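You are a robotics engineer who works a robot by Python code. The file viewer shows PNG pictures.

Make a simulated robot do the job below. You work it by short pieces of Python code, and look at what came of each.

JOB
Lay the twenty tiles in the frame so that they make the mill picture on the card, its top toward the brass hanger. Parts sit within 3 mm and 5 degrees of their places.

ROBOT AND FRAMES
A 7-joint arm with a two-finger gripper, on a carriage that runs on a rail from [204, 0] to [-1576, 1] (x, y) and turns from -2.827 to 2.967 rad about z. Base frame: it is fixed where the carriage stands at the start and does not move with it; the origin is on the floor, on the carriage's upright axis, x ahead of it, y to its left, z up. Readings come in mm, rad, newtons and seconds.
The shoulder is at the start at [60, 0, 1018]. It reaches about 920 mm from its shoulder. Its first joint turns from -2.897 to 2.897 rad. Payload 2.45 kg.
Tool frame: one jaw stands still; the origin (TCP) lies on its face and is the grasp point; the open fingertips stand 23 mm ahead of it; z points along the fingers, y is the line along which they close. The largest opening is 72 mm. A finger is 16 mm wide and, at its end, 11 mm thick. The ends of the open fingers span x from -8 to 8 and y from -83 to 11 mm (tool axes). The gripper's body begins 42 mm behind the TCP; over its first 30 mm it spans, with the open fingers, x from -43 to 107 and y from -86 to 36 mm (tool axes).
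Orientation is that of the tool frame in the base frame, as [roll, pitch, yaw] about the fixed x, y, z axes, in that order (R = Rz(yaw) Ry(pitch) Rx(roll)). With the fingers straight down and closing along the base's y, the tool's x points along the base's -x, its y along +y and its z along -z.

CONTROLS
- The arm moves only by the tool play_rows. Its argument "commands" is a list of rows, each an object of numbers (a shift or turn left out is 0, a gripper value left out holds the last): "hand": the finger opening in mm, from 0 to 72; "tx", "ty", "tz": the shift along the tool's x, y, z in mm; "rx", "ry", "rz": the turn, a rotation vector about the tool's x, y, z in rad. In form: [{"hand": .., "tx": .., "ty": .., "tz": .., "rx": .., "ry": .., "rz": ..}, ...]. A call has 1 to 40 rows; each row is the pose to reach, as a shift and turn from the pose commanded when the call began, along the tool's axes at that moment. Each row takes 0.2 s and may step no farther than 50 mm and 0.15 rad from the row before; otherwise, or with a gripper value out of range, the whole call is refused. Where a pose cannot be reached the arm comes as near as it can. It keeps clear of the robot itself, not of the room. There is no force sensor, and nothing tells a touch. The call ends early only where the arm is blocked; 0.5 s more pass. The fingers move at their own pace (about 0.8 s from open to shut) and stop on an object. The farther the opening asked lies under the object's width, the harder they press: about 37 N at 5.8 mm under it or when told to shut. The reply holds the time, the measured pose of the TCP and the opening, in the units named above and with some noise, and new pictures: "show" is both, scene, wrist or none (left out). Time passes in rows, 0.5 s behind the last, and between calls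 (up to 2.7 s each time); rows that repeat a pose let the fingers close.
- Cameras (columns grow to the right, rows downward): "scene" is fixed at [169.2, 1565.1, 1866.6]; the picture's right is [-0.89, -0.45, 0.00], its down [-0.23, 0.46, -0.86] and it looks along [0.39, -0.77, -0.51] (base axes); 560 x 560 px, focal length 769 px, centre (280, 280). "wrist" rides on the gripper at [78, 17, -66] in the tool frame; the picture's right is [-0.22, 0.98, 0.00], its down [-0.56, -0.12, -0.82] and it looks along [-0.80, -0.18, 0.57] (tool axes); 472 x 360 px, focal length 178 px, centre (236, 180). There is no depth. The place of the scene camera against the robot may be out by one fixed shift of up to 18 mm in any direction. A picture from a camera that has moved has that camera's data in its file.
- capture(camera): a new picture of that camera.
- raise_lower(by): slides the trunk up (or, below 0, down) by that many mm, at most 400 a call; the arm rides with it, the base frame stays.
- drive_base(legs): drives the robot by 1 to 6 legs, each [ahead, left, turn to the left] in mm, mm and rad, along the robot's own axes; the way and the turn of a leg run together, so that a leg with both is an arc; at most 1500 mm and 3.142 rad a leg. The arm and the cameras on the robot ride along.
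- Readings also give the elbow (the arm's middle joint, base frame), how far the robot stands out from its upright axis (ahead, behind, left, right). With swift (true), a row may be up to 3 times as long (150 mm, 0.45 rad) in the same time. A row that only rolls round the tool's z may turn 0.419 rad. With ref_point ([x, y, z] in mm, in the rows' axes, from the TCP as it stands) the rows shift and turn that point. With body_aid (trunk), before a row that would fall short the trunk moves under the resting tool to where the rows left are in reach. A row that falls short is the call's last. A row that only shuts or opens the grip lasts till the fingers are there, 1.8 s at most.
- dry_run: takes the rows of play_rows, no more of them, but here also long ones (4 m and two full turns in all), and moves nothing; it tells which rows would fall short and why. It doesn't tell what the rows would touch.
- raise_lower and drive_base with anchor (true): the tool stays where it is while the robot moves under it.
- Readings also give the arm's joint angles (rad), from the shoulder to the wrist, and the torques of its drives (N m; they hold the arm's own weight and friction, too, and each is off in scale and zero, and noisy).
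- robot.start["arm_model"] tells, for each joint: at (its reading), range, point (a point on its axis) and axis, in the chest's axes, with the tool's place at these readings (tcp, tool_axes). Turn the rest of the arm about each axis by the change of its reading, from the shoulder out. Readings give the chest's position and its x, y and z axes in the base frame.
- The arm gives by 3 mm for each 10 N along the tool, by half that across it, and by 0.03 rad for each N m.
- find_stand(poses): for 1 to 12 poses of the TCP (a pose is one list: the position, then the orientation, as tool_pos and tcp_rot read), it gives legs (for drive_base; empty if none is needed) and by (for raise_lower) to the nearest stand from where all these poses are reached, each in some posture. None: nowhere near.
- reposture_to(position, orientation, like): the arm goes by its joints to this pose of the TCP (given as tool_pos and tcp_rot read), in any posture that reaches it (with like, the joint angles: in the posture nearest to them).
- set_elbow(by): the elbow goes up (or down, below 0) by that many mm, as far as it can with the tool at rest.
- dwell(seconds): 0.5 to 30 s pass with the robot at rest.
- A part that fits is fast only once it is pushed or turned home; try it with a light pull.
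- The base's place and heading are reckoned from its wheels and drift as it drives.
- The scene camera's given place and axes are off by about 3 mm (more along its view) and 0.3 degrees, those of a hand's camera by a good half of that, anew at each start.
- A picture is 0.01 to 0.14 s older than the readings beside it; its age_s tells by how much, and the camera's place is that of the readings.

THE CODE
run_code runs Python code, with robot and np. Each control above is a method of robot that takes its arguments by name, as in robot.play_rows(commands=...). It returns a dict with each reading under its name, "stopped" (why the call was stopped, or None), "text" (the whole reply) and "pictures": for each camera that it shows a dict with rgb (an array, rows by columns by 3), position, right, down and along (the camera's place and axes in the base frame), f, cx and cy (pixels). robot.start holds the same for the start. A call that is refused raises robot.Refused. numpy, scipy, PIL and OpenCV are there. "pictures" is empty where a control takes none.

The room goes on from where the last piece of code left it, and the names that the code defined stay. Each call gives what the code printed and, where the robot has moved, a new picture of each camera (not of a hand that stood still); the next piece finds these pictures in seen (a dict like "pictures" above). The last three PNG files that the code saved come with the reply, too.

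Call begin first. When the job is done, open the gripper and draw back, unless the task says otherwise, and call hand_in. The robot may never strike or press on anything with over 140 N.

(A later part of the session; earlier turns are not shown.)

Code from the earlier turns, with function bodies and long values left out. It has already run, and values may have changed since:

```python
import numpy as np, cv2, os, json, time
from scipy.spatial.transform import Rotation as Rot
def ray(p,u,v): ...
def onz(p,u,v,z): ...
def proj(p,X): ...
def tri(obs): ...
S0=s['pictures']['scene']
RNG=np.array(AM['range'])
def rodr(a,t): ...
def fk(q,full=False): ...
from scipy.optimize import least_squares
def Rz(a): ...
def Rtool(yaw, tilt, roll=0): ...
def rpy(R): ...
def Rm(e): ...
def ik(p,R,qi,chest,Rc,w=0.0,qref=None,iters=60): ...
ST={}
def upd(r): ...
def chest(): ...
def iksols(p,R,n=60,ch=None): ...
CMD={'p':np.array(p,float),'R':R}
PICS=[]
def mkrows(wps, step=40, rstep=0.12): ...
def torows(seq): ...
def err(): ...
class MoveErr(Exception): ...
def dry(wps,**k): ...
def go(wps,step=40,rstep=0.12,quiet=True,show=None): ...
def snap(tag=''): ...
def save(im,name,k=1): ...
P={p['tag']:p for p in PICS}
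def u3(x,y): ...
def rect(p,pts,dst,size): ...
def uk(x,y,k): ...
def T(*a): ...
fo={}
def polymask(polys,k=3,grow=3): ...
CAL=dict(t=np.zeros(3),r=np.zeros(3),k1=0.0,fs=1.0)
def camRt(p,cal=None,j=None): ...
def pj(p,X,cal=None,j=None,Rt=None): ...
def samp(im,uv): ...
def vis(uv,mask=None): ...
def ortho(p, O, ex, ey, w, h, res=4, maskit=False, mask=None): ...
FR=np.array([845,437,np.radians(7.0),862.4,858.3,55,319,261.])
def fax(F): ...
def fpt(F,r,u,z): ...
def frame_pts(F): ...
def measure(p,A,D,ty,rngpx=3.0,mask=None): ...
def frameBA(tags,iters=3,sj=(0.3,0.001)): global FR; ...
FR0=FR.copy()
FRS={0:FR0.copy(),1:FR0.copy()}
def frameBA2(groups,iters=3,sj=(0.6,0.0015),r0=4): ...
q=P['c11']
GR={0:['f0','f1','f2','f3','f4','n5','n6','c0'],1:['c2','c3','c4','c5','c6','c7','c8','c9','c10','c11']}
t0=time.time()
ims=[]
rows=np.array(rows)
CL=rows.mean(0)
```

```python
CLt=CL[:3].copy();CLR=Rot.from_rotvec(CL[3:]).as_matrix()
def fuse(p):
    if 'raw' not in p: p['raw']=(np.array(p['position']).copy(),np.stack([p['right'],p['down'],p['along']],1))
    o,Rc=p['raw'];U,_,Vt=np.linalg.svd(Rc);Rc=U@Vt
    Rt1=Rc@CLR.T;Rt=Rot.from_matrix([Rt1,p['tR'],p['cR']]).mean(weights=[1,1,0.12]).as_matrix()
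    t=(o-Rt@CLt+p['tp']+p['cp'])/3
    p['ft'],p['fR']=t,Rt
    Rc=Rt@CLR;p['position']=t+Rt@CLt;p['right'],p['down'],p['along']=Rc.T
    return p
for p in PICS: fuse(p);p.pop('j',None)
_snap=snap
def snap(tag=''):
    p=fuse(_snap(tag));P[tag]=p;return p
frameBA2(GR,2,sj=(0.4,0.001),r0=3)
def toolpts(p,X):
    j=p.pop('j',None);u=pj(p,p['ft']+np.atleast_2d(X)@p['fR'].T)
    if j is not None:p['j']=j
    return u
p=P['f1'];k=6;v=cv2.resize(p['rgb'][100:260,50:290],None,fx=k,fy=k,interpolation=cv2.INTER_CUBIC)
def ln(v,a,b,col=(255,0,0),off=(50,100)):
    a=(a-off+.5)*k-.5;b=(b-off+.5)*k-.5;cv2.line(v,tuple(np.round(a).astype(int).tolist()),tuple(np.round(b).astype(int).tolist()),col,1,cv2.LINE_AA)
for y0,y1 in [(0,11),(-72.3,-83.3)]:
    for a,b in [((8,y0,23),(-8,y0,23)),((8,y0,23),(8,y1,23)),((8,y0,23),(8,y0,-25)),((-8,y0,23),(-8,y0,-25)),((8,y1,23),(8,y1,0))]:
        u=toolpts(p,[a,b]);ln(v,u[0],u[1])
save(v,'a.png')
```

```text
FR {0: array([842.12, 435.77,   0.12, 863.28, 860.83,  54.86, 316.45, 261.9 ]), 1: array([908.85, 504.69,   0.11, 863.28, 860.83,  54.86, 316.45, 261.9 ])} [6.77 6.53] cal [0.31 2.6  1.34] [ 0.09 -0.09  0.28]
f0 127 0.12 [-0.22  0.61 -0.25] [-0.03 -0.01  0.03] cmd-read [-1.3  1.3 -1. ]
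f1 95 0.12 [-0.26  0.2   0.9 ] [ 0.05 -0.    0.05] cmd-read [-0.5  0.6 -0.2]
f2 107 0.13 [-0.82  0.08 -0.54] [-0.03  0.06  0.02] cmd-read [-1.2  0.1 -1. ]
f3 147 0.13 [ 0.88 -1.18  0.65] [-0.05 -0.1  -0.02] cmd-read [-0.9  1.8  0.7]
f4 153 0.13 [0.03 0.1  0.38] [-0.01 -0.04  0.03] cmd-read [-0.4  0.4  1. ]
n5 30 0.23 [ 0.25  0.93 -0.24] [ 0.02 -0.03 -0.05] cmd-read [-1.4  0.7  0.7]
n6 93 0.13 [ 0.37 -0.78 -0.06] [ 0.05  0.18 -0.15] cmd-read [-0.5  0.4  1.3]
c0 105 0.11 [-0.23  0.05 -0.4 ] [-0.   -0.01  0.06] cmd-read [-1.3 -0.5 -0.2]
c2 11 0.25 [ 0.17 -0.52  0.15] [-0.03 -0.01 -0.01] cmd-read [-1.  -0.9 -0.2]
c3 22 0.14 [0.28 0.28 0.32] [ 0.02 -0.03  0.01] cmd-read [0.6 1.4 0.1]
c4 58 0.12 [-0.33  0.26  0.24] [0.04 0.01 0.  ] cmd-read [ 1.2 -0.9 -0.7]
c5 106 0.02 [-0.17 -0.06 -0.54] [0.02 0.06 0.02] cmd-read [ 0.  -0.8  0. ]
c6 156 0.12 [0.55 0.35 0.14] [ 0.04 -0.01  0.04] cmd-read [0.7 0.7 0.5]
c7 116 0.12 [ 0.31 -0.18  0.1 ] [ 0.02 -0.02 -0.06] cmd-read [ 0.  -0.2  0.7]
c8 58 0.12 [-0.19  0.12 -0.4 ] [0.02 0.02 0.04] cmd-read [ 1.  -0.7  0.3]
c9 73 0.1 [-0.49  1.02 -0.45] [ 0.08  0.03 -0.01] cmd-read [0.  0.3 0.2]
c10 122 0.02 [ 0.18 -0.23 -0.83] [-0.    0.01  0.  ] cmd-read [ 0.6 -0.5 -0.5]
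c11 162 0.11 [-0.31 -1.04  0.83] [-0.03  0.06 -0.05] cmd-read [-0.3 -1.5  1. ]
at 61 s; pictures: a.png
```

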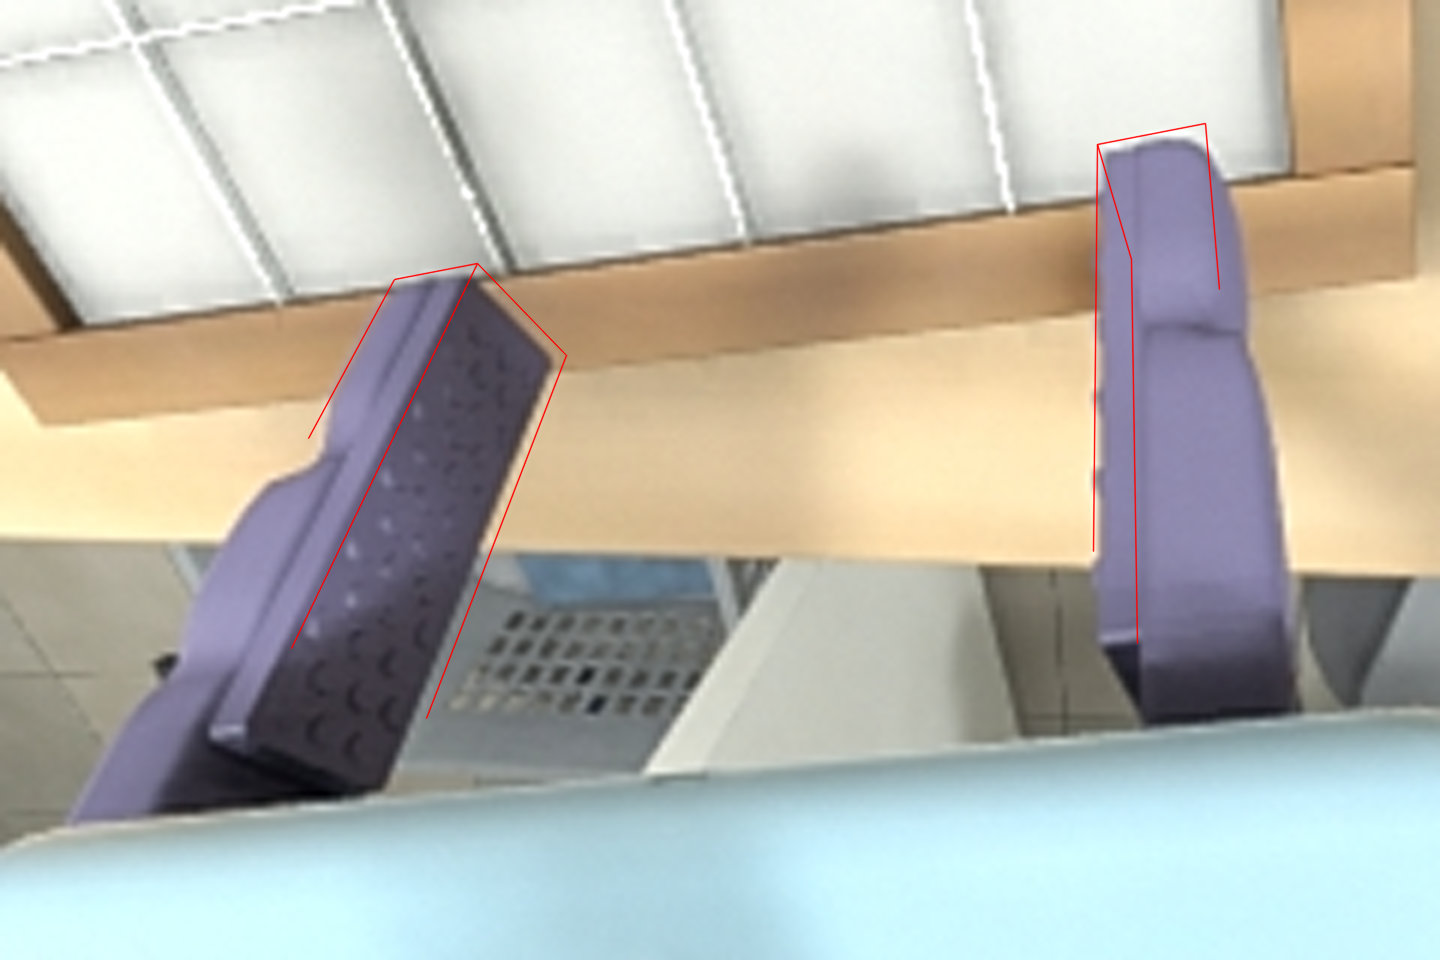

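```python
from scipy.ndimage import gaussian_filter1d
INIT={'01':('b1',3,[(476,193),(457,300),(365,282),(381,176)]),
'14':('b1',3,[(766,270),(662,295),(642,184),(749,154)]),
'32':('b1',3,[(925,229),(806,229),(816,102),(938,98)]),
'03':('b1',3,[(1169,79),(1195,208),(1057,252),(1031,125)]),
'20':('b1',3,[(633,367),(532,389),(525,289),(621,267)]),
'13':('b3',3,[(1117,210),(1293,218),(1254,381),(1084,370)]),
'24':('b1',3,[(1040,417),(1108,295),(1233,333),(1165,455)]),
'04':('b1',3,[(1271,700),(1140,668),(1168,555),(1298,582)]),
'10':('b3',3,[(1275,620),(1112,637),(1093,496),(1259,472)]),
'11':('n0',2.4,[(510,222),(458,100),(566,17),(618,162)]),
'12':('n0',2.4,[(627,236),(751,241),(735,364),(620,356)]),
'34':('n6',2.4,[(948,329),(925,442),(819,450),(835,338)]),
'00':('n0',2.4,[(953,447),(834,464),(836,378),(978,347)]),
'02':('n3',2.4,[(460,208),(583,159),(614,291),(506,322)]),
'22':('n3',2.4,[(835,72),(824,235),(691,267),(677,116)]),
'33':('n1',2.4,[(995,299),(1106,293),(1058,416),(958,419)]),
'31':('n5',2.4,[(903,350),(800,411),(734,359),(838,284)]),
'21':('n4',2.4,[(381,366),(291,311),(326,237),(421,298)]),
'30':('f0',2.4,[(934,543),(838,511),(886,415),(997,452)]),
'23':('n6',2.4,[(696,215),(624,313),(537,251),(602,141)])}
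TA=50.5
def tcorn(a=None):
    a=(a or TA)/2;return np.array([[a,a,0],[a,-a,0],[-a,-a,0],[-a,a,0.]])
def tR(x): return Rot.from_rotvec([x[3],x[4],0]).as_matrix()@Rz(x[5])
def tw(x,L): return np.atleast_2d(L)@tR(x).T+x[:3]
def tile_pts(a=None,n=9):
    C=tcorn(a);L=[];D=[]
    for i in range(4):
        for s_ in np.linspace(.1,.9,n): L.append(C[i]+(C[(i+1)%4]-C[i])*s_);D.append((C[(i+1)%4]-C[i])/np.linalg.norm(C[1]-C[0]))
    return np.array(L),np.array(D)
def tile_meas(p,x,rngpx=3,mask=None,a=None):
    L,D=tile_pts(a);A=tw(x,L);D=D@tR(x).T
    Rt=camRt(p)
    if ((A-Rt[1])@Rt[0][:,2]).min()<20: return np.zeros(0,int),np.zeros((0,2)),np.zeros((0,2))
    im=p['rgb'];uv=pj(p,A,Rt=Rt);t=pj(p,A+D*0.5,Rt=Rt)-uv;t/=np.linalg.norm(t,axis=1)[:,None];n=np.stack([t[:,1],-t[:,0]],1)
    n*=np.sign(((uv-pj(p,x[:3],Rt=Rt))*n).sum(1))[:,None]
    ok=vis(uv+n*2,mask)&vis(uv-n*2,mask)&vis(uv+t*2,mask)&vis(uv-t*2,mask)
    if not ok.any(): return np.zeros(0,int),np.zeros((0,2)),np.zeros((0,2))
    ss=np.arange(-rngpx-1.5,rngpx+1.51,0.125);tt=np.arange(-1.5,1.6,1)
    G=uv[:,None,None,:]+ss[None,:,None,None]*n[:,None,None,:]+tt[None,None,:,None]*t[:,None,None,:]
    pr=samp(im,G).mean(2);N=len(ss);idx=np.arange(12,N-12)
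    gr=np.linalg.norm(pr[:,idx+4]-pr[:,idx-4],axis=-1)
    wm=pr[...,0]-pr[...,2];wo=wm[:,idx+12];wi=wm[:,idx-10]
    sc=gr*np.clip((wo+4)/10,0.02,1)*np.clip((16-wi)/10,0.02,1)
    sc=gaussian_filter1d(sc,1.5,axis=1);i=sc.argmax(1)
    g2=gaussian_filter1d(gr,2,axis=1)
    for _ in range(5):
        r_=np.arange(len(i));ip=np.minimum(i+1,len(idx)-1);im_=np.maximum(i-1,0)
        i=np.where(g2[r_,ip]>g2[r_,i],ip,np.where(g2[r_,im_]>g2[r_,i],im_,i))
    off=ss[idx][i];ok&=(i>0)&(i<len(idx)-1)&(sc.max(1)>15)
    return np.where(ok)[0],(uv+off[:,None]*n)[ok],n[ok]
def rob(r): return np.sign(r)*np.sqrt(np.log1p(r**2)+1e-14)
def tile_fit(x,pics,ranges=(4,3,2,1.5),freea=False,flatz=None,verbose=False,masks=None):
    x=np.array(x,float);a=TA
    for rg in ranges:
        M=[tile_meas(p,x,rg,p.get('mask'),a) for p in pics];use=[(p,camRt(p),m) for p,m in zip(pics,M) if len(m[0])>=6]
        if not use: return x,dict(n=0,views=0,res=9,a=a)
        def f(y,det=False):
            A=tw(y[:6],tile_pts(y[6])[0]);rr=np.concatenate([((pj(p,A[i],Rt=Rt)-m)*n).sum(1) for p,Rt,(i,m,n) in use])
            if det:return rr
            ex=[(y[6]-TA)*(0.01 if freea else 100),y[3]*1,y[4]*1]
            if flatz is not None: ex+=[(y[2]-flatz)*20,y[3]*2000,y[4]*2000]
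            return np.r_[rob(rr/(0.35*rg)),ex]
        o=least_squares(f,np.r_[x,a],x_scale=[1,1,1,.02,.02,.02,1],max_nfev=20);x=o.x[:6];a=o.x[6]
    rr=f(o.x,True)
    return x,dict(n=len(rr),views=len(use),res=round(float(np.median(abs(rr))),2),a=round(float(a),2))
def tstr(x):
    n=tR(x)[:,2];return 'xyz %7.1f %7.1f %6.1f  up %7.1f  tilt %5.1f toward %6.0f'%(*x[:3],np.degrees((x[5]+np.pi)%(2*np.pi)-np.pi),np.degrees(np.arccos(n[2])),np.degrees(np.arctan2(n[1],n[0])))
TILES={}
SP=[P[t] for t in ['b0','b1','b2','b3','n0','n1','n2','n3','n4','n5','n6','f0','f1','f4']]
for nm,(t,k,cs_) in sorted(INIT.items()):
    uv=np.array([uk(a,b,k) for a,b in cs_]);W=np.array([onz(P[t],*u,862) for u in uv]);d=W[0]+W[1]-W[2]-W[3]
    x0=np.r_[W.mean(0),0,0,np.arctan2(d[1],d[0])]
    x=least_squares(lambda x:np.r_[(pj(P[t],tw(x,tcorn()))-uv).ravel(),x[3:5]*2],x0).x
    x1,info=tile_fit(x,SP,(5,4,3,2,1.5),freea=True);TILES[nm]=x1
    print(nm,tstr(x1),info,'| init z %.1f'%x[2])
```

```text
00 xyz   791.8  -160.1  865.4  up  -175.1  tilt  14.7 toward   -169 {'n': 157, 'views': 6, 'res': 0.38, 'a': 51.65} | init z 871.1
01 xyz  1101.9     9.1  859.3  up  -113.1  tilt   0.2 toward     15 {'n': 105, 'views': 3, 'res': 0.24, 'a': 52.17} | init z 874.6
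02 xyz   723.4  -144.9  867.7  up     0.5  tilt   1.2 toward     90 {'n': 172, 'views': 8, 'res': 0.34, 'a': 52.01} | init z 871.5
03 xyz  1057.1  -310.5  861.3  up   -84.4  tilt   0.2 toward    -82 {'n': 72, 'views': 2, 'res': 0.03, 'a': 51.88} | init z 871.4
04 xyz   860.6  -332.7  865.2  up   157.9  tilt   8.0 toward    -18 {'n': 113, 'views': 5, 'res': 0.19, 'a': 51.45} | init z 865.5
10 xyz   913.3  -143.9  868.5  up  -177.9  tilt   1.1 toward    123 {'n': 170, 'views': 7, 'res': 0.27, 'a': 51.44} | init z 872.6
11 xyz   934.4   -18.9  864.5  up   103.0  tilt   8.5 toward     91 {'n': 188, 'views': 7, 'res': 0.34, 'a': 52.0} | init z 869.1
12 xyz   856.7   -70.3  864.1  up   -13.8  tilt  10.5 toward    -15 {'n': 195, 'views': 7, 'res': 0.34, 'a': 52.17} | init z 871.5
13 xyz  1002.8  -151.7  867.2  up   -15.3  tilt   0.7 toward     54 {'n': 81, 'views': 3, 'res': 0.15, 'a': 51.95} | init z 875.4
14 xyz  1074.1  -138.8  858.9  up  -179.7  tilt   1.6 toward    137 {'n': 103, 'views': 3, 'res': 0.24, 'a': 51.67} | init z 862.8
20 xyz  1039.0   -70.1  864.9  up   180.0  tilt  12.5 toward      0 {'n': 106, 'views': 3, 'res': 0.24, 'a': 52.28} | init z 871.8
21 xyz   701.9   120.9  849.5  up   130.6  tilt   0.6 toward     78 {'n': 221, 'views': 7, 'res': 0.14, 'a': 52.28} | init z 841.6
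22 xyz   723.9  -230.8  868.8  up   -93.3  tilt   0.4 toward      9 {'n': 173, 'views': 6, 'res': 0.25, 'a': 51.96} | init z 873.9
23 xyz   901.7   121.1  850.4  up  -124.2  tilt   0.2 toward     25 {'n': 233, 'views': 8, 'res': 0.35, 'a': 51.37} | init z 854.6
24 xyz   970.2  -309.2  866.8  up    62.4  tilt   8.7 toward    177 {'n': 58, 'views': 2, 'res': 0.12, 'a': 51.46} | init z 869.9
30 xyz   815.1   143.1  850.1  up   162.1  tilt   0.6 toward    -70 {'n': 231, 'views': 10, 'res': 0.26, 'a': 51.36} | init z 859.0
31 xyz   697.4    20.4  864.6  up  -128.8  tilt  14.0 toward   -179 {'n': 156, 'views': 7, 'res': 0.31, 'a': 52.11} | init z 866.8
32 xyz  1081.0  -215.6  859.7  up   167.5  tilt   3.2 toward      1 {'n': 78, 'views': 3, 'res': 0.23, 'a': 52.12} | init z 867.7
33 xyz   730.5  -348.6  864.2  up   -14.3  tilt  14.0 toward    -94 {'n': 176, 'views': 6, 'res': 0.3, 'a': 51.83} | init z 871.9
34 xyz   832.7    -0.2  865.0  up   -86.9  tilt  13.8 toward    -91 {'n': 168, 'views': 7, 'res': 0.24, 'a': 51.86} | init z 869.0
at 61 s; pictures: none, as the robot has not moved
```

```python
TA=51.8
def side(p,O,ex,w,z0,z1,res=14):
    im=ortho(p,[O[0],O[1],(z0+z1)/2],ex,[0,0,-1],w,z1-z0,res).copy()
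    for z in range(int(np.ceil(z0/5)*5),int(z1),5):
        y=int((z1-z)*res);cv2.line(im,(0,y),(25,y),(255,0,0),1);cv2.putText(im,str(z),(28,y+5),0,.5,(255,0,0),1)
    return im
F=FRS[1];up,rt=fax(F)
ims=[side(P['c6'],fpt(F,100,-F[7]/2,0),rt,36,835,870), side(P['c6'],fpt(F,82,-F[5]-0.6,0),rt,36,835,870), side(P['c6'],fpt(F,55,2*F[5]-0.5,0),rt,36,835,870)]
F0=FRS[0];up0,rt0=fax(F0)
ims+=[side(P['n6'],fpt(F0,F0[6]/2,30,0),up0,36,835,870),side(P['c4'],fpt(F,82,-0.6,0),rt,36,835,870),side(P['c10'],fpt(F,-2.5*F[5]+.5,-27,0),up,36,835,870)]
def tside(p,nm,i):
    C=tw(TILES[nm],tcorn());e=C[(i+1)%4]-C[i];e[2]=0;return side(p,(C[i]+C[(i+1)%4])/2,e/np.linalg.norm(e),36,835,870)
ims+=[tside(P['c0'],'30',1),tside(P['n1'],'30',3),tside(P['c6'],'21',0)]
save(np.vstack([np.hstack(ims[i:i+3]) for i in range(0,9,3)]),'a.png')
save(np.hstack([P['c4']['rgb'][0:120,290:472],P['c10']['rgb'][40:160,30:212]]),'b.png',4)
```

```text
at 61 s; pictures: a.png, b.png
```

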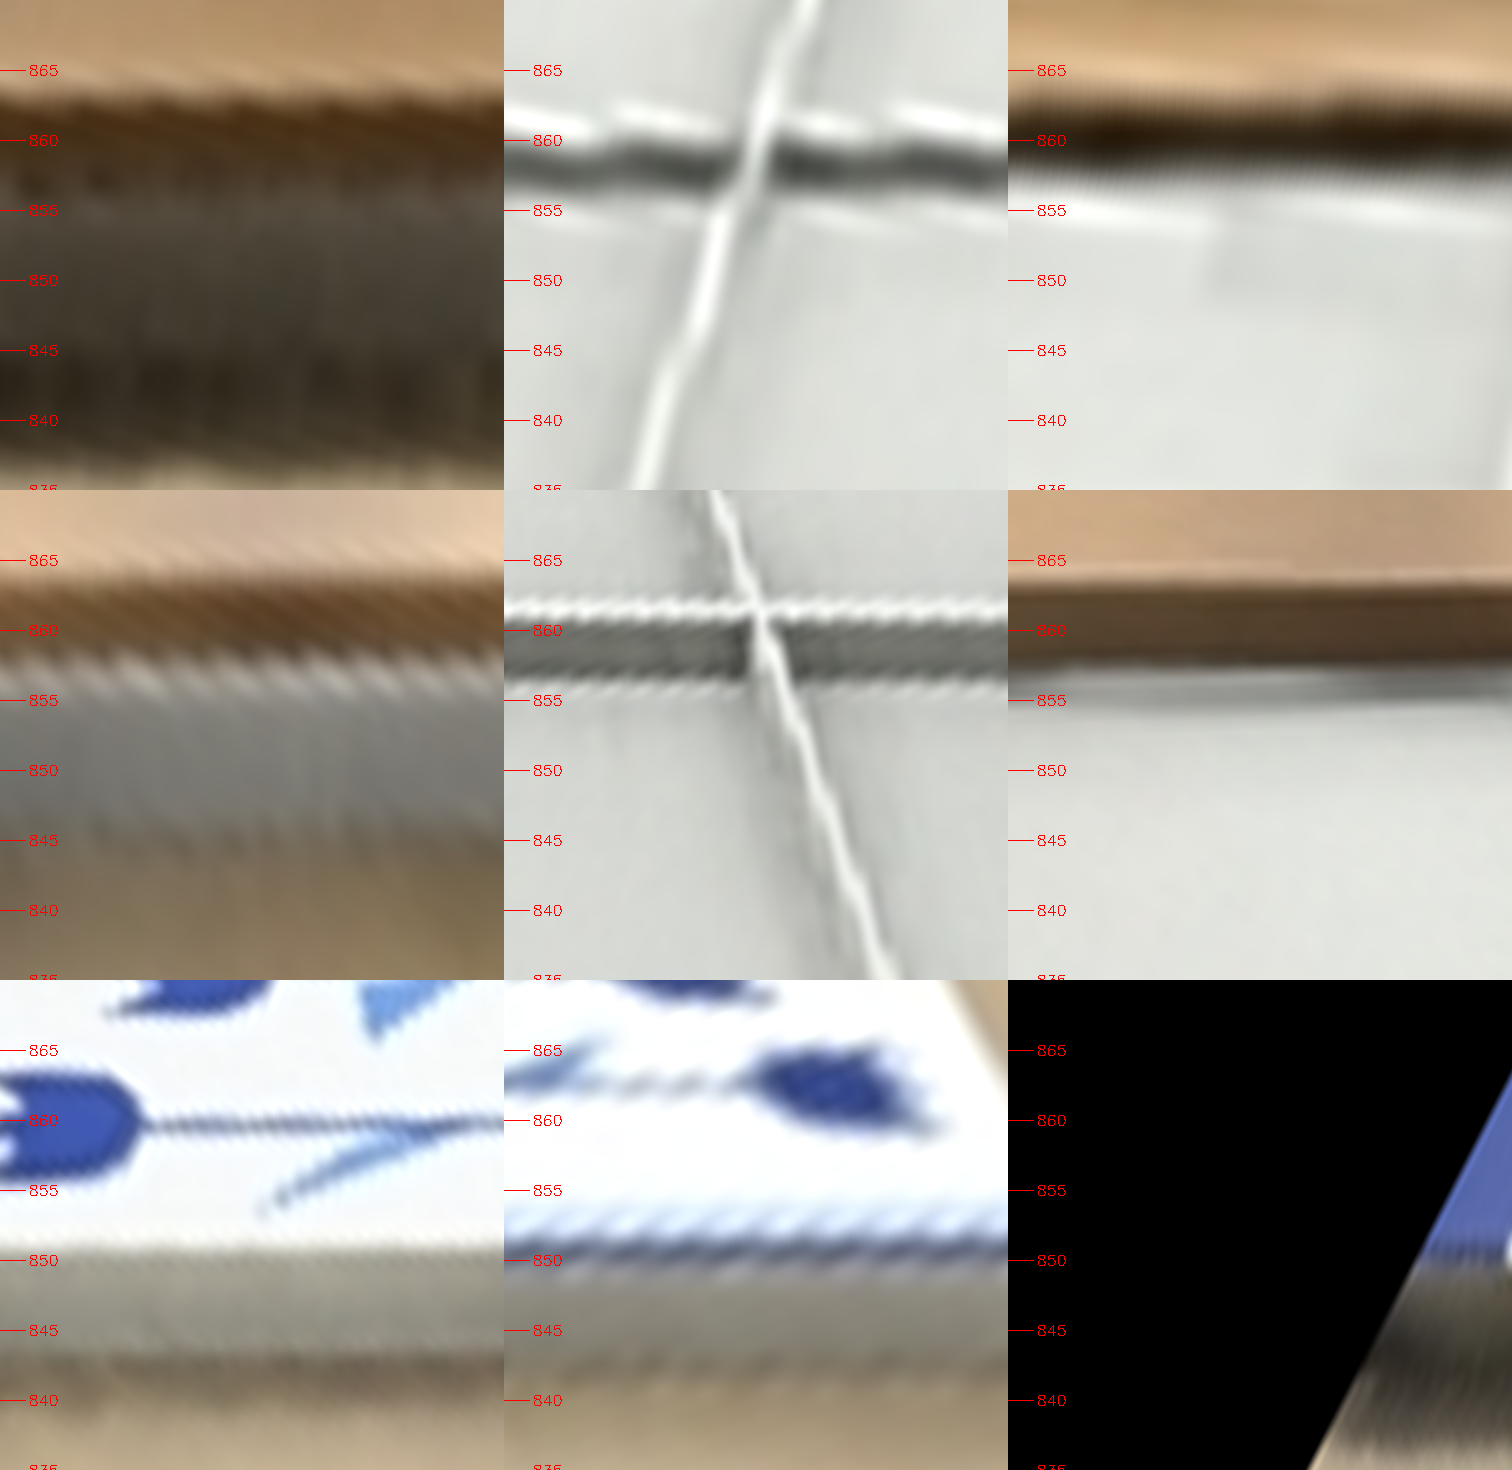

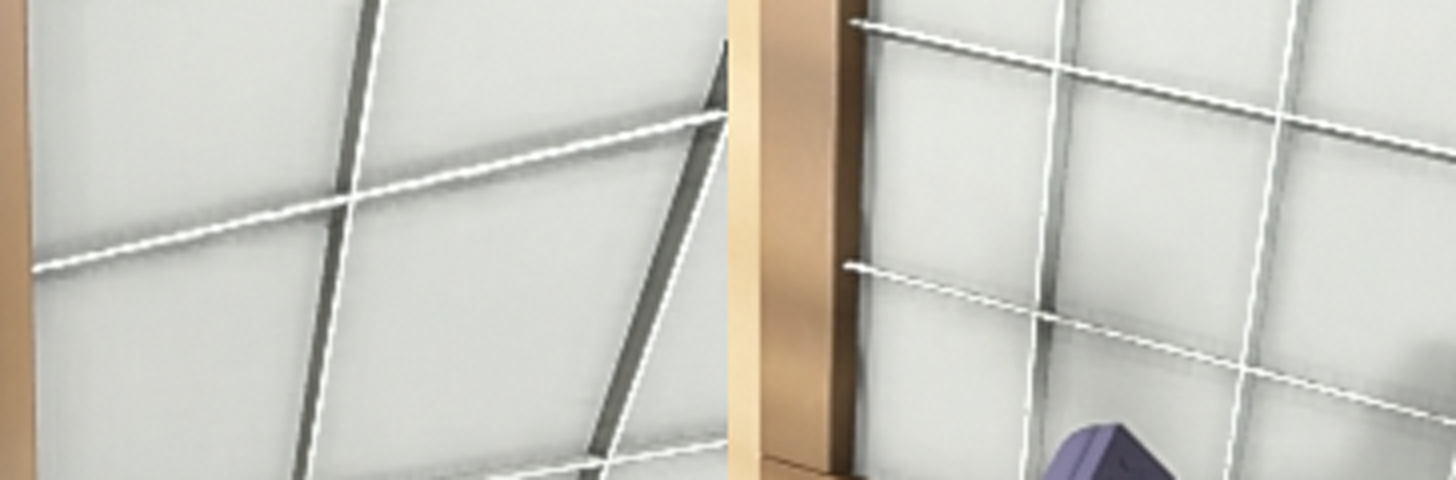

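```python
for t,pts in [('n3',[(330,445),(275,555),(403,428),(482,538)]),('n4',[(388,395),(275,555),(415,392),(497,535)]),('f1',[(431,464),(379,550),(513,466),(526,535)]),('n5',[(345,425),(280,550),(450,425),(485,535)])]:
    for a in pts:
        o,d=ray(P[t],*uk(*a,2.4));print(t,a,'floor',onz(P[t],*uk(*a,2.4),0),'o',o[:2],'heading',round(np.degrees(np.arctan2(d[1],d[0])),1))
for a in [(524,0),(437,559),(495,450)]:
    o,d=ray(S0,*a);print(a,o,d,np.degrees(np.arctan2(d[1],d[0])))
print(tri([(S0,480,280),(P['n3'],*uk(275,555,2.4))]))
save(np.vstack([np.hstack([P['n3']['rgb'],P['n5']['rgb']]),np.hstack([P['f2']['rgb'],P['c4']['rgb']])]),'a.png',1.5)
```

```text
n3 (330, 445) floor [201.12 881.23   0.  ] o [ 758.58 -181.66] heading 117.7
n3 (275, 555) floor [-239.53 1467.55    0.  ] o [ 758.58 -181.66] heading 121.2
n3 (403, 428) floor [201.75 605.83   0.  ] o [ 758.58 -181.66] heading 125.3
n3 (482, 538) floor [-327.23  565.66    0.  ] o [ 758.58 -181.66] heading 145.5
n4 (388, 395) floor [247.67 712.78   0.  ] o [749.9 -16.9] heading 124.5
n4 (275, 555) floor [-384.13 1538.76    0.  ] o [749.9 -16.9] heading 126.1
n4 (415, 392) floor [243.38 626.93   0.  ] o [749.9 -16.9] heading 128.2
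n4 (497, 535) floor [-386.41  571.58    0.  ] o [749.9 -16.9] heading 152.6
f1 (431, 464) floor [ 55.99 850.14   0.  ] o [805.45 299.58] heading 143.7
f1 (379, 550) floor [-334.36 1123.76    0.  ] o [805.45 299.58] heading 144.1
f1 (513, 466) floor [ 57.85 588.46   0.  ] o [805.45 299.58] heading 158.9
f1 (526, 535) floor [-226.79  570.24    0.  ] o [805.45 299.58] heading 165.3
n5 (345, 425) floor [ 64.16 922.36   0.  ] o [793.29 121.84] heading 132.3
n5 (280, 550) floor [-555.09 1417.83    0.  ] o [793.29 121.84] heading 136.1
n5 (450, 425) floor [ 66.98 584.03   0.  ] o [793.29 121.84] heading 147.5
n5 (485, 535) floor [-430.42  550.3     0.  ] o [793.29 121.84] heading 160.7
(524, 0) [ 169.2 1565.1 1866.6] [ 0.17 -0.97 -0.18] -80.10254417867043
(437, 559) [ 169.2 1565.1 1866.6] [ 0.11 -0.64 -0.76] -80.12816306809448
(495, 450) [ 169.2 1565.1 1866.6] [ 0.08 -0.74 -0.66] -83.80248497238333
(array([525.17,  35.49, 928.25]), [93.4, 93.4])
at 61 s; pictures: a.png
```

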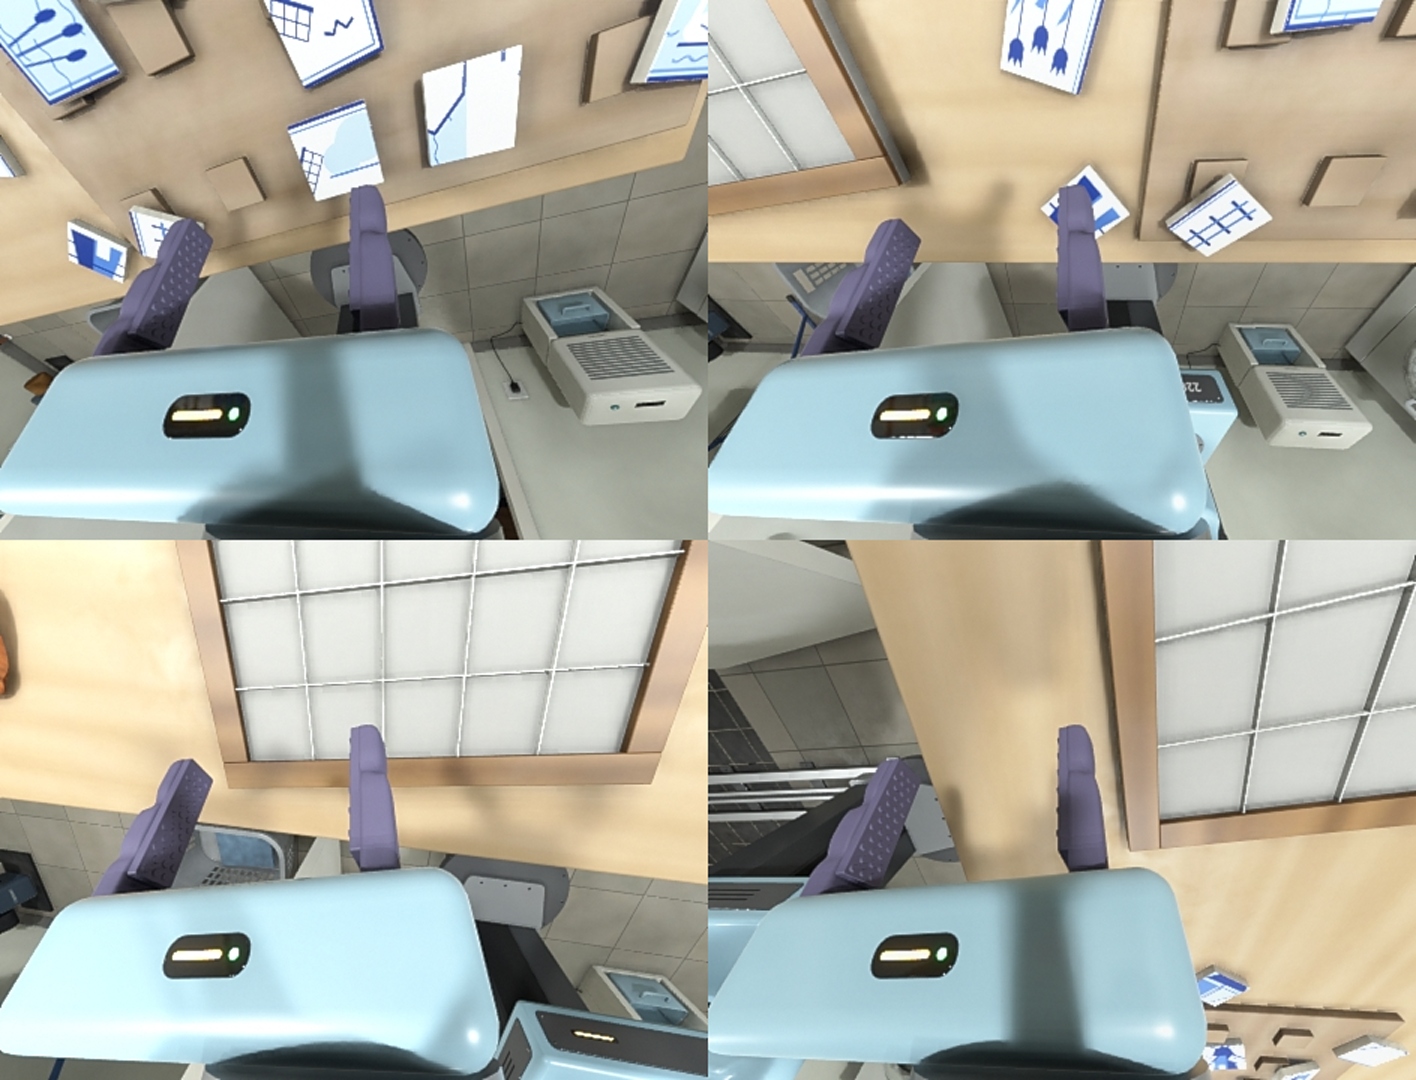

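```python
ZT=842.3;ZFLOOR=856.8;TH=8.0
FR=FRS[1].copy()
def tcp(ref,R,loc): return np.array(ref,float)-R@np.array(loc,float)
def frame_fit(pics,F=None,ranges=(4,2,1.5),sel=None):
    F=(FR if F is None else F).copy()
    for rg in ranges:
        A,D,ty=frame_pts(F);M=[measure(p,A,D,ty,rg,p.get('mask')) for p in pics]
        if sel is not None: M=[(i[sel[i]],m[sel[i]],n[sel[i]]) for i,m,n in M]
        Rts=[camRt(p) for p in pics]
        def f(x,det=False):
            A=frame_pts(np.r_[x,F[3:]])[0];rr=np.concatenate([((pj(p,A[i],Rt=Rt)-m)*n).sum(1) for p,Rt,(i,m,n) in zip(pics,Rts,M)])
            return rr if det else rob(rr/(0.35*rg))
        o=least_squares(f,F[:3],x_scale=[1,1,.01],max_nfev=15);F[:3]=o.x
    rr=f(o.x,True);print('frame %.2f %.2f yaw %.2f  n %d res %.2f'%(F[0],F[1],np.degrees(F[2]),len(rr),np.median(abs(rr))))
    return F
# faster frame_pts
_fp=frame_pts
def frame_pts(F):
    pt=F[5];r=[];u=[];z=[];d=[];ty=[];S4=np.array([.2,.4,.6,.8]);S=np.linspace(-.47,.47,20)
    for i in range(1,5):
        uu=((np.arange(4)[:,None]+S4-2)*pt).ravel();r+=[np.full(16,(i-2.5)*pt)];u+=[uu];d+=[np.zeros(16)]
    for i in range(1,4):
        rr=((np.arange(5)[:,None]+S4-2.5)*pt).ravel();r+=[rr];u+=[np.full(20,(i-2)*pt)];d+=[np.ones(20)]
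    for sg in (-1,1):
        r+=[np.full(20,sg*F[6]/2),S*F[6]];u+=[S*F[7],np.full(20,sg*F[7]/2)];d+=[np.zeros(20),np.ones(20)]
    r=np.concatenate(r);u=np.concatenate(u);d=np.concatenate(d);ty=(np.arange(len(r))>=124).astype(int)
    up,rt=fax(F);return fpt(F,r,u,np.where(ty==1,F[3],F[4])),np.where(d[:,None]==1,rt,up),ty
yawF=np.degrees(FR[2]);R=Rtool(yawF,22)
ref=fpt(FR,0,-2*FR[5]+8,890.)
w=[(tcp(ref+[0,0,50],R,(-8,-36,23)),R,72),(tcp(ref,R,(-8,-36,23)),R,72)]
print(dry(w)['text']);go(w,quiet=False);a=snap('pull0');FR=frame_fit([a]);print(ST['elbow'],ST['joint torques'])
```

```text
every row is in reach
at [810.3 457.3 913.6] err [-0.39  0.08 -0.72] [-0.07 -0.12 -0.21] w 72.3 q [-1.19  1.25 -1.14  1.11  0.72  1.14  2.95] ch 1017.4
frame 908.71 504.81 yaw 6.53  n 66 res 0.33
[ 439.1  347.8 1129.6] [ -1.64 -30.7  -10.72  -4.54   0.27  -0.65   0.01]
at 64 s; pictures: scene, wrist
```

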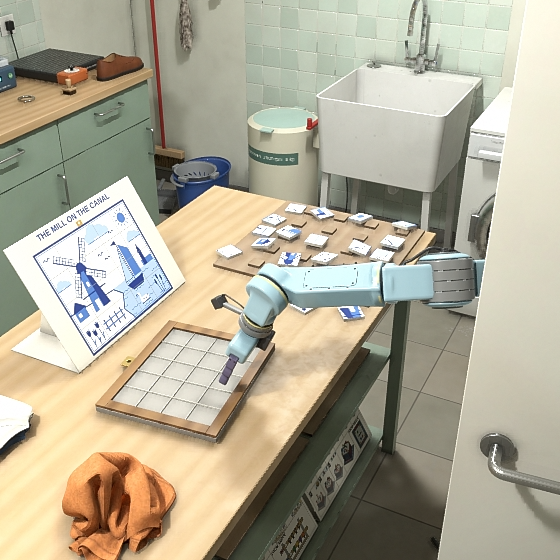

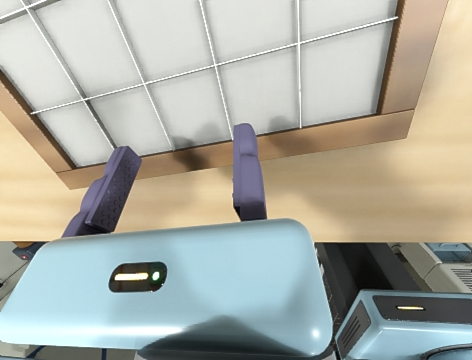

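```python
def margin(q): return np.minimum(q-RNG[:,0],RNG[:,1]-q).min()
def bestq(p,R,n=50,show=3):
    so=iksols(p,R,n);so=[(q,el) for q,el in so if margin(q)>0.15]
    seen_={}
    for q,el in so:
        key=(q[5]>0,q[4]>0,q[6]>0 if abs(q[6])>1.5 else None)
        if key not in seen_: seen_[key]=(q,el)
    for q,el in list(seen_.values())[:show]: print('    ',q,'elbow',el,'margin %.2f'%margin(q))
    return list(seen_.values())
Fw=FR.copy();Fw[:2]=[810,385]
print('now');bestq(CMD['p'],CMD['R'])
for (r_,c),tl in [((0,0),30),((0,4),20),((3,0),20),((3,4),20)]:
    R=Rtool(6.5,tl);p=tcp(fpt(Fw,(c-2)*55,(1.5-r_)*55,862.),R,(-8,-26,23));print(r_,c,p);bestq(p,R)
for y in [6.5,60,100,190,-60]:
    R=Rtool(y,20);p=tcp([780,130,846],R,(-8,-26,23));print('stage',y);bestq(p,R)
```

```text
now
     [-0.75  0.98 -0.    1.11 -0.56  0.89 -2.54] elbow [ 523.13  245.22 1210.54] margin 0.47
     [-0.55  1.02  0.44  1.11  2.61 -1.03  1.37] elbow [ 563.26  203.66 1199.73] margin 0.25
     [-1.05  1.08 -0.69  1.11 -2.38 -0.93  0.6 ] elbow [ 465.13  311.5  1183.37] margin 0.48
0 0 [877.87 477.31 885.92]
     [-0.71  1.19  0.03  0.78 -0.7   0.91 -2.51] elbow [ 555.04  257.04 1134.01] margin 0.49
     [-0.6   1.21  0.37  0.78  2.57 -1.01  1.28] elbow [ 576.1   233.59 1128.06] margin 0.30
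     [-0.92  1.25 -0.63  0.78 -2.54 -0.9   0.74] elbow [ 515.89  302.22 1116.86] margin 0.33
0 4 [907.06 259.22 886.35]
     [-0.31  0.96  0.18  1.25 -0.61  0.73 -2.75] elbow [ 596.52  115.37 1217.67] margin 0.25
     [-0.57  0.98 -0.32  1.25 -2.68 -0.71  0.3 ] elbow [ 567.18  184.18 1213.35] margin 0.18
     [-0.18  1.    0.43  1.25  2.63 -0.82  0.98] elbow [ 611.56   81.95 1208.03] margin 0.23
3 0 [718.13 459.04 886.35]
     [-0.86  0.88 -0.02  1.44 -0.57  0.7  -2.29] elbow [ 479.45  255.46 1248.08] margin 0.72
     [-0.74  0.88  0.18  1.44  2.7  -0.76  1.4 ] elbow [ 504.47  233.71 1246.  ] margin 0.16
     [-1.16  0.94 -0.54  1.44  0.17  0.69 -2.82] elbow [ 417.78  311.17 1229.24] margin 0.18
3 4 [743.13 240.47 886.35]
     [-0.5   0.66  0.    1.93 -0.62  0.3  -2.32] elbow [ 505.51  135.69 1313.85] margin 0.63
     [-0.51  0.66 -0.    1.93  2.69 -0.3   0.96] elbow [ 505.08  136.47 1313.84] margin 0.18
     [-0.8   0.7  -0.41  1.93 -2.56 -0.29  0.01] elbow [ 471.9   197.97 1304.6 ] margin 0.31
stage 6.5
     [-0.18  0.68  0.04  1.97 -0.41  0.17 -2.74] elbow [ 540.41   52.7  1309.19] margin 0.26
     [-0.14  0.68  0.09  1.97  2.64 -0.19  0.66] elbow [ 542.27   43.91 1308.84] margin 0.22
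     [-0.4   0.7  -0.26  1.97 -2.34 -0.22 -0.55] elbow [ 529.85  103.88 1305.44] margin 0.52
stage 60
     [-0.16  0.75 -0.05  1.81  0.59  0.55  1.44] elbow [ 560.54   46.5  1289.58] margin 0.76
     [-0.07  0.75  0.08  1.81 -2.45 -0.5  -1.3 ] elbow [ 563.31   23.92 1289.4 ] margin 0.41
     [0.01 0.75 0.19 1.81 0.27 0.47 1.75] elbow [ 565.83    4.03 1287.57] margin 0.76
stage 100
     [-0.12  0.82  0.02  1.62  0.25  0.9   0.92] elbow [ 581.81   39.29 1265.35] margin 0.94
     [-0.09  0.82  0.07  1.62 -2.47 -0.89 -1.71] elbow [ 582.95   30.85 1265.06] margin 0.40
     [ 0.11  0.86  0.38  1.62 -0.11  0.83  1.25] elbow [ 590.28  -22.24 1256.08] margin 0.94
stage 190
     [-0.29  0.9  -0.02  1.45 -0.33  1.35 -0.31] elbow [ 587.84   97.42 1240.27] margin 1.12
     [-0.3   0.9  -0.03  1.45 -2.69 -1.35 -2.7 ] elbow [ 587.1    99.98 1240.22] margin 0.17
     [-0.55  0.95 -0.47  1.45  0.    1.43 -0.61] elbow [ 567.95  168.54 1225.81] margin 1.11
stage -60
     [-0.34  0.72  0.01  1.88  2.65 -0.68  2.15] elbow [ 538.68   99.87 1298.37] margin 0.21
     [-0.4   0.72 -0.07  1.88 -0.75  0.65 -1.41] elbow [ 533.57  113.85 1298.08] margin 0.68
     [-0.5   0.73 -0.21  1.88 -0.58  0.6  -1.53] elbow [ 525.45  136.33 1295.87] margin 0.68
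at 64 s; pictures: none, as the robot has not moved
```

```python
def plan_q(p,R,n=40,qnow=None,verbose=False):
    c,Rc=chest();qnow=ST['joint angles'] if qnow is None else qnow;best=None
    d=np.array(p)-c-[60,0,0];h=-np.arctan2(d[1],d[0])
    seeds=[qnow]+[np.array([h+0.6*q3,0.85,q3,1.5,q5,q6,q7]) for q3 in (0,-.35,.35) for q5,q6 in ((-.8,.6),(.8,.6),(-2.3,-.6),(2.3,-.6)) for q7 in (-2.2,0,2.2)]
    for qi in seeds:
        q,e=ik(p,R,qi,c,Rc,iters=30)
        if e>0.3:continue
        m=min(np.minimum(q-RNG[:,0],RNG[:,1]-q)[[4,6]].min(),0.55)
        cost=-3*m+0.8*abs(q[2])+0.04*np.abs(q-qnow).sum()+(0.25 if abs(q[4])>1.6 else 0)
        if best is None or cost<best[0]:best=(cost,q)
    return None if best is None else best[1]
def pathcheck(q1):
    c,Rc=chest();qa=ST['joint angles'];zs=[];xs=[]
    for s_ in np.linspace(0,1,21):
        p,R=fk(qa+(q1-qa)*s_);pts=(np.array([[0,0,23],[0,-83,23],[107,-86,-42],[107,36,-42],[-43,-86,-42],[-43,36,-42],[30,-26,35],[-30,-26,35]])@R.T+p)@Rc.T+c
        zs.append(pts[:,2].min());xs.append(pts[:,0].max())
    return min(zs),max(xs)
def repost(p,R,q=None,quiet=True):
    if q is None:q=plan_q(p,R)
    if q is None: raise MoveErr('no ik')
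    zmin,xmax=pathcheck(q)
    if zmin<895: raise MoveErr('reposture path low %.0f'%zmin)
    r=upd(robot.reposture_to(position=[float(a) for a in p],orientation=[float(a) for a in rpy(R)],like=[float(a) for a in q]))
    CMD['p'],CMD['R']=np.array(p,float),R.copy();ep,er=err()
    if not quiet:print('repost',ST['tool_pos'],'err',ep,er,'q',ST['joint angles'],'path zmin %.0f xmax %.0f'%(zmin,xmax))
    if r.get('stopped') or np.linalg.norm(ep)>6 or np.linalg.norm(er)>3: print(r['text']);raise MoveErr('repost off')
    return r
R=Rtool(yawF,22);ref=fpt(FR,0,-2*FR[5]+8,890.);p1=tcp(ref,R,(-8,-36,23))
go([(p1+[-20,-20,80],R,72)])
repost(p1+[-20,-20,80],R,quiet=False)
go([(p1,R,72)],quiet=False);a=snap('pull1');FR=frame_fit([a]);tq0=ST['joint torques'].copy();print(tq0)
ref=fpt(FR,0,-2*FR[5]+8,ZFLOOR+1.7)
go([(tcp(ref,R,(-8,-36,23)),R,72,6)],quiet=False);a=snap('pull2');frame_fit([a]);print(ST['joint torques'])
save(a['rgb'][:260],'a.png',3)
```

```text
Traceback (most recent call last):
  File "code29", line 31, in <module>
    repost(p1+[-20,-20,80],R,quiet=False)
    ~~~~~~^^^^^^^^^^^^^^^^^^^^^^^^^^^^^^^
  File "code29", line 23, in repost
    if zmin<895: raise MoveErr('reposture path low %.0f'%zmin)
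                 ^^^^^^^^^^^^^^^^^^^^^^^^^^^^^^^^^^^^^^^^^^^^^
MoveErr: reposture path low 875
at 65 s; pictures: scene, wrist
```

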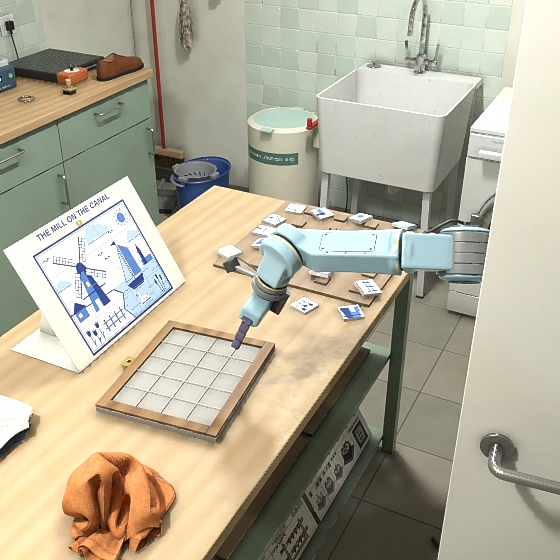

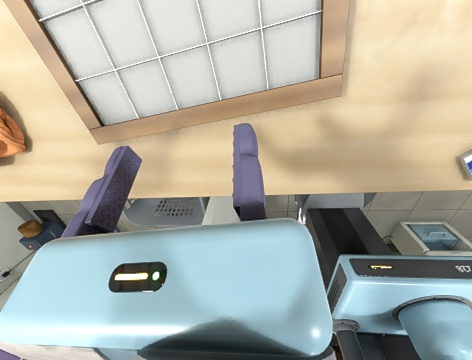

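```python
go([([740,330,1060],Rtool(20,25),72)],quiet=False)
q=plan_q([740,380,1050],R);print(q,pathcheck(q))
repost([740,380,1050],R,q,quiet=False)
go([(p1+[0,0,30],R,72),(p1,R,72)],quiet=False);a=snap('pull1');FR=frame_fit([a]);tq0=ST['joint torques'].copy();print(tq0)
ref=fpt(FR,0,-2*FR[5]+8,ZFLOOR+1.7)
go([(tcp(ref,R,(-8,-36,23)),R,72,6)],quiet=False);a=snap('pull2');frame_fit([a]);print(ST['joint torques'])
save(a['rgb'][:260],'a.png',3)
```

```text
at [ 739.8  331.9 1059.9] err [-0.2  1.9 -0.1] [-0.11 -0.08  0.33] w 72.3 q [-1.37  0.75 -1.19  1.68  0.67  0.96  2.44] ch 1016.8
[-0.62  0.57  0.18  1.49 -0.71  0.95 -2.48] (np.float64(950.1198067761397), np.float64(852.1525858397935))
repost [ 739.8  379.7 1050.2] err [-0.2 -0.3  0.2] [0.19 0.02 0.14] q [-0.61  0.58  0.19  1.5  -0.71  0.95 -2.48] path zmin 950 xmax 852
at [810.  457.3 913.3] err [-0.55 -0.05 -1.02] [0.08 0.01 0.09] w 72.3 q [-0.67  0.99  0.16  1.11 -0.76  0.93 -2.44] ch 1017.2
frame 908.80 505.51 yaw 6.54  n 70 res 0.13
[ -0.91 -31.74   0.21  -8.98   0.04  -0.68   0.07]
at [809.9 457.8 881.7] err [-0.74 -0.23 -1.12] [0.23 0.14 0.21] w 72.3 q [-0.67  1.03  0.16  1.12 -0.76  0.87 -2.4 ] ch 1017.2
frame 908.43 504.61 yaw 6.51  n 62 res 0.12
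[ -1.31 -32.02   0.03  -8.89  -0.04  -0.65   0.09]
at 77 s; pictures: scene, wrist, a.png
```

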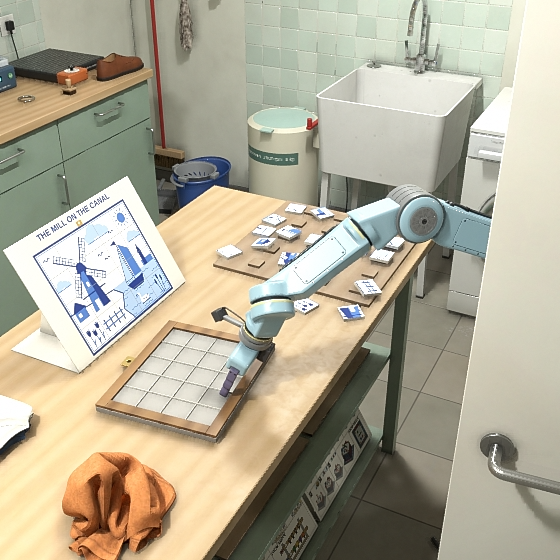

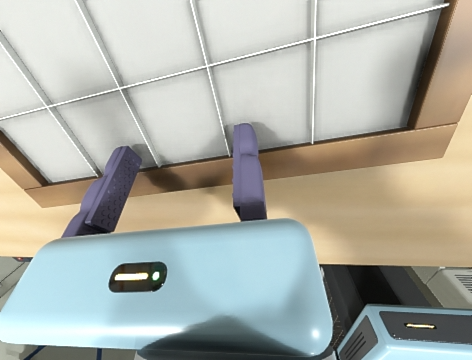

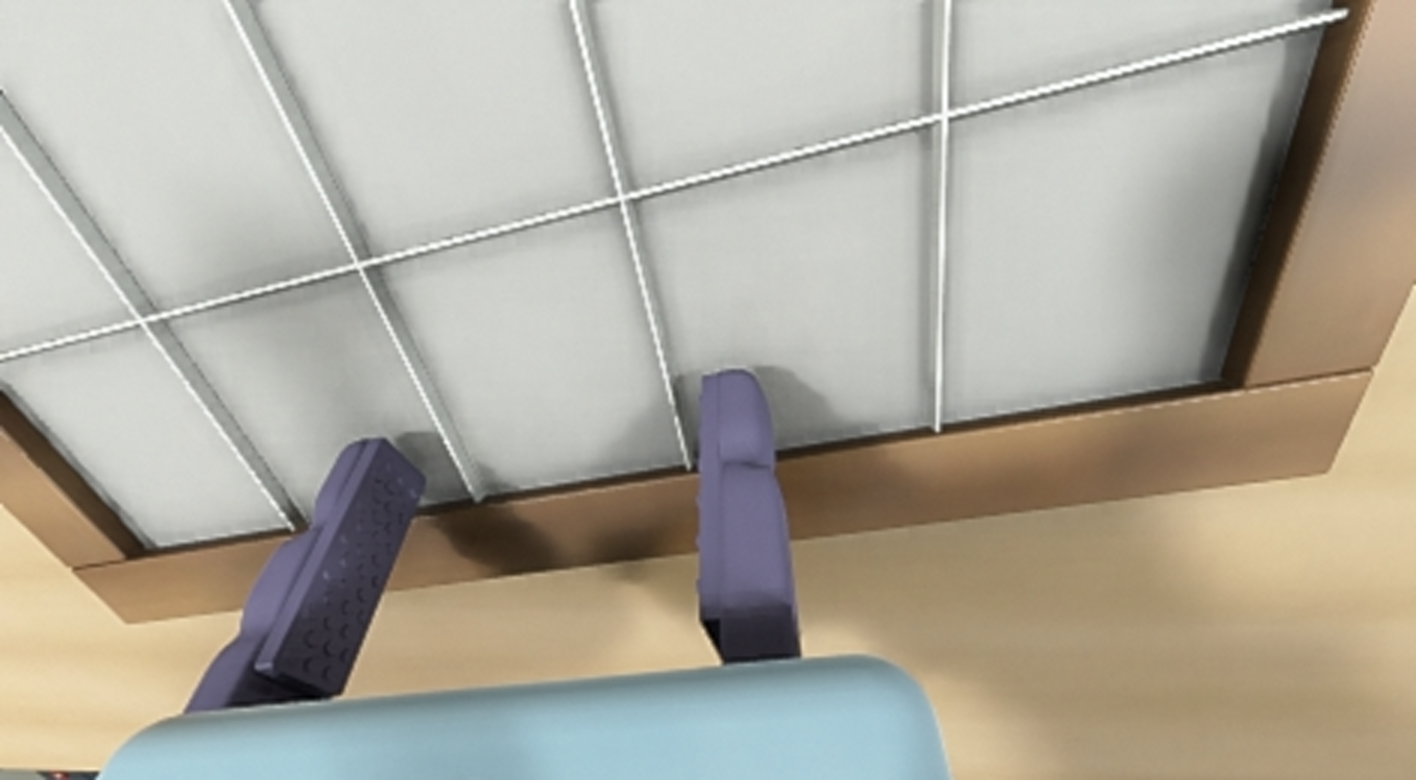

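```python
def force(tq_ref):
    p,R_,pts,axs=fk(ST['joint angles'],True);J=np.cross(axs,p+R_@[0,-26,20]-pts)/1000
    return np.linalg.lstsq(J[:6],(ST['joint torques']-tq_ref)[:6],rcond=None)[0]
tq0=ST['joint torques'].copy();up,rt=fax(FR);pA=CMD['p'].copy()
for d in (5,9,12):
    go([(pA-up*d,None,72,2)],quiet=False);a=snap('pull');FR=frame_fit([a]);print('F',force(tq0))
```

```text
at [806.3 458.1 883.6] err [0.63 0.64 0.78] [0.24 0.03 0.16] w 72.3 q [-0.68  1.02  0.15  1.14 -0.76  0.85 -2.38] ch 1017.2
frame 908.66 505.05 yaw 6.51  n 56 res 0.11
F [-0.55 -0.44  0.24]
at [805.6 456.5 882.8] err [ 3.9  -0.5  -0.02] [ 0.16 -0.21 -0.  ] w 72.3 q [-0.68  1.01  0.15  1.16 -0.76  0.84 -2.37] ch 1018.6
frame 908.51 504.43 yaw 6.45  n 54 res 0.12
F [-8.   -3.47 -0.97]
at [804.1 457.3 883.8] err [5.38 0.64 0.98] [ 0.35 -0.48  0.07] w 72.3 q [-0.68  1.01  0.15  1.17 -0.77  0.83 -2.35] ch 1018.7
frame 906.12 505.17 yaw 6.49  n 55 res 0.25
F [-12.58  -4.81  -3.47]
at 79 s; pictures: scene, wrist
```

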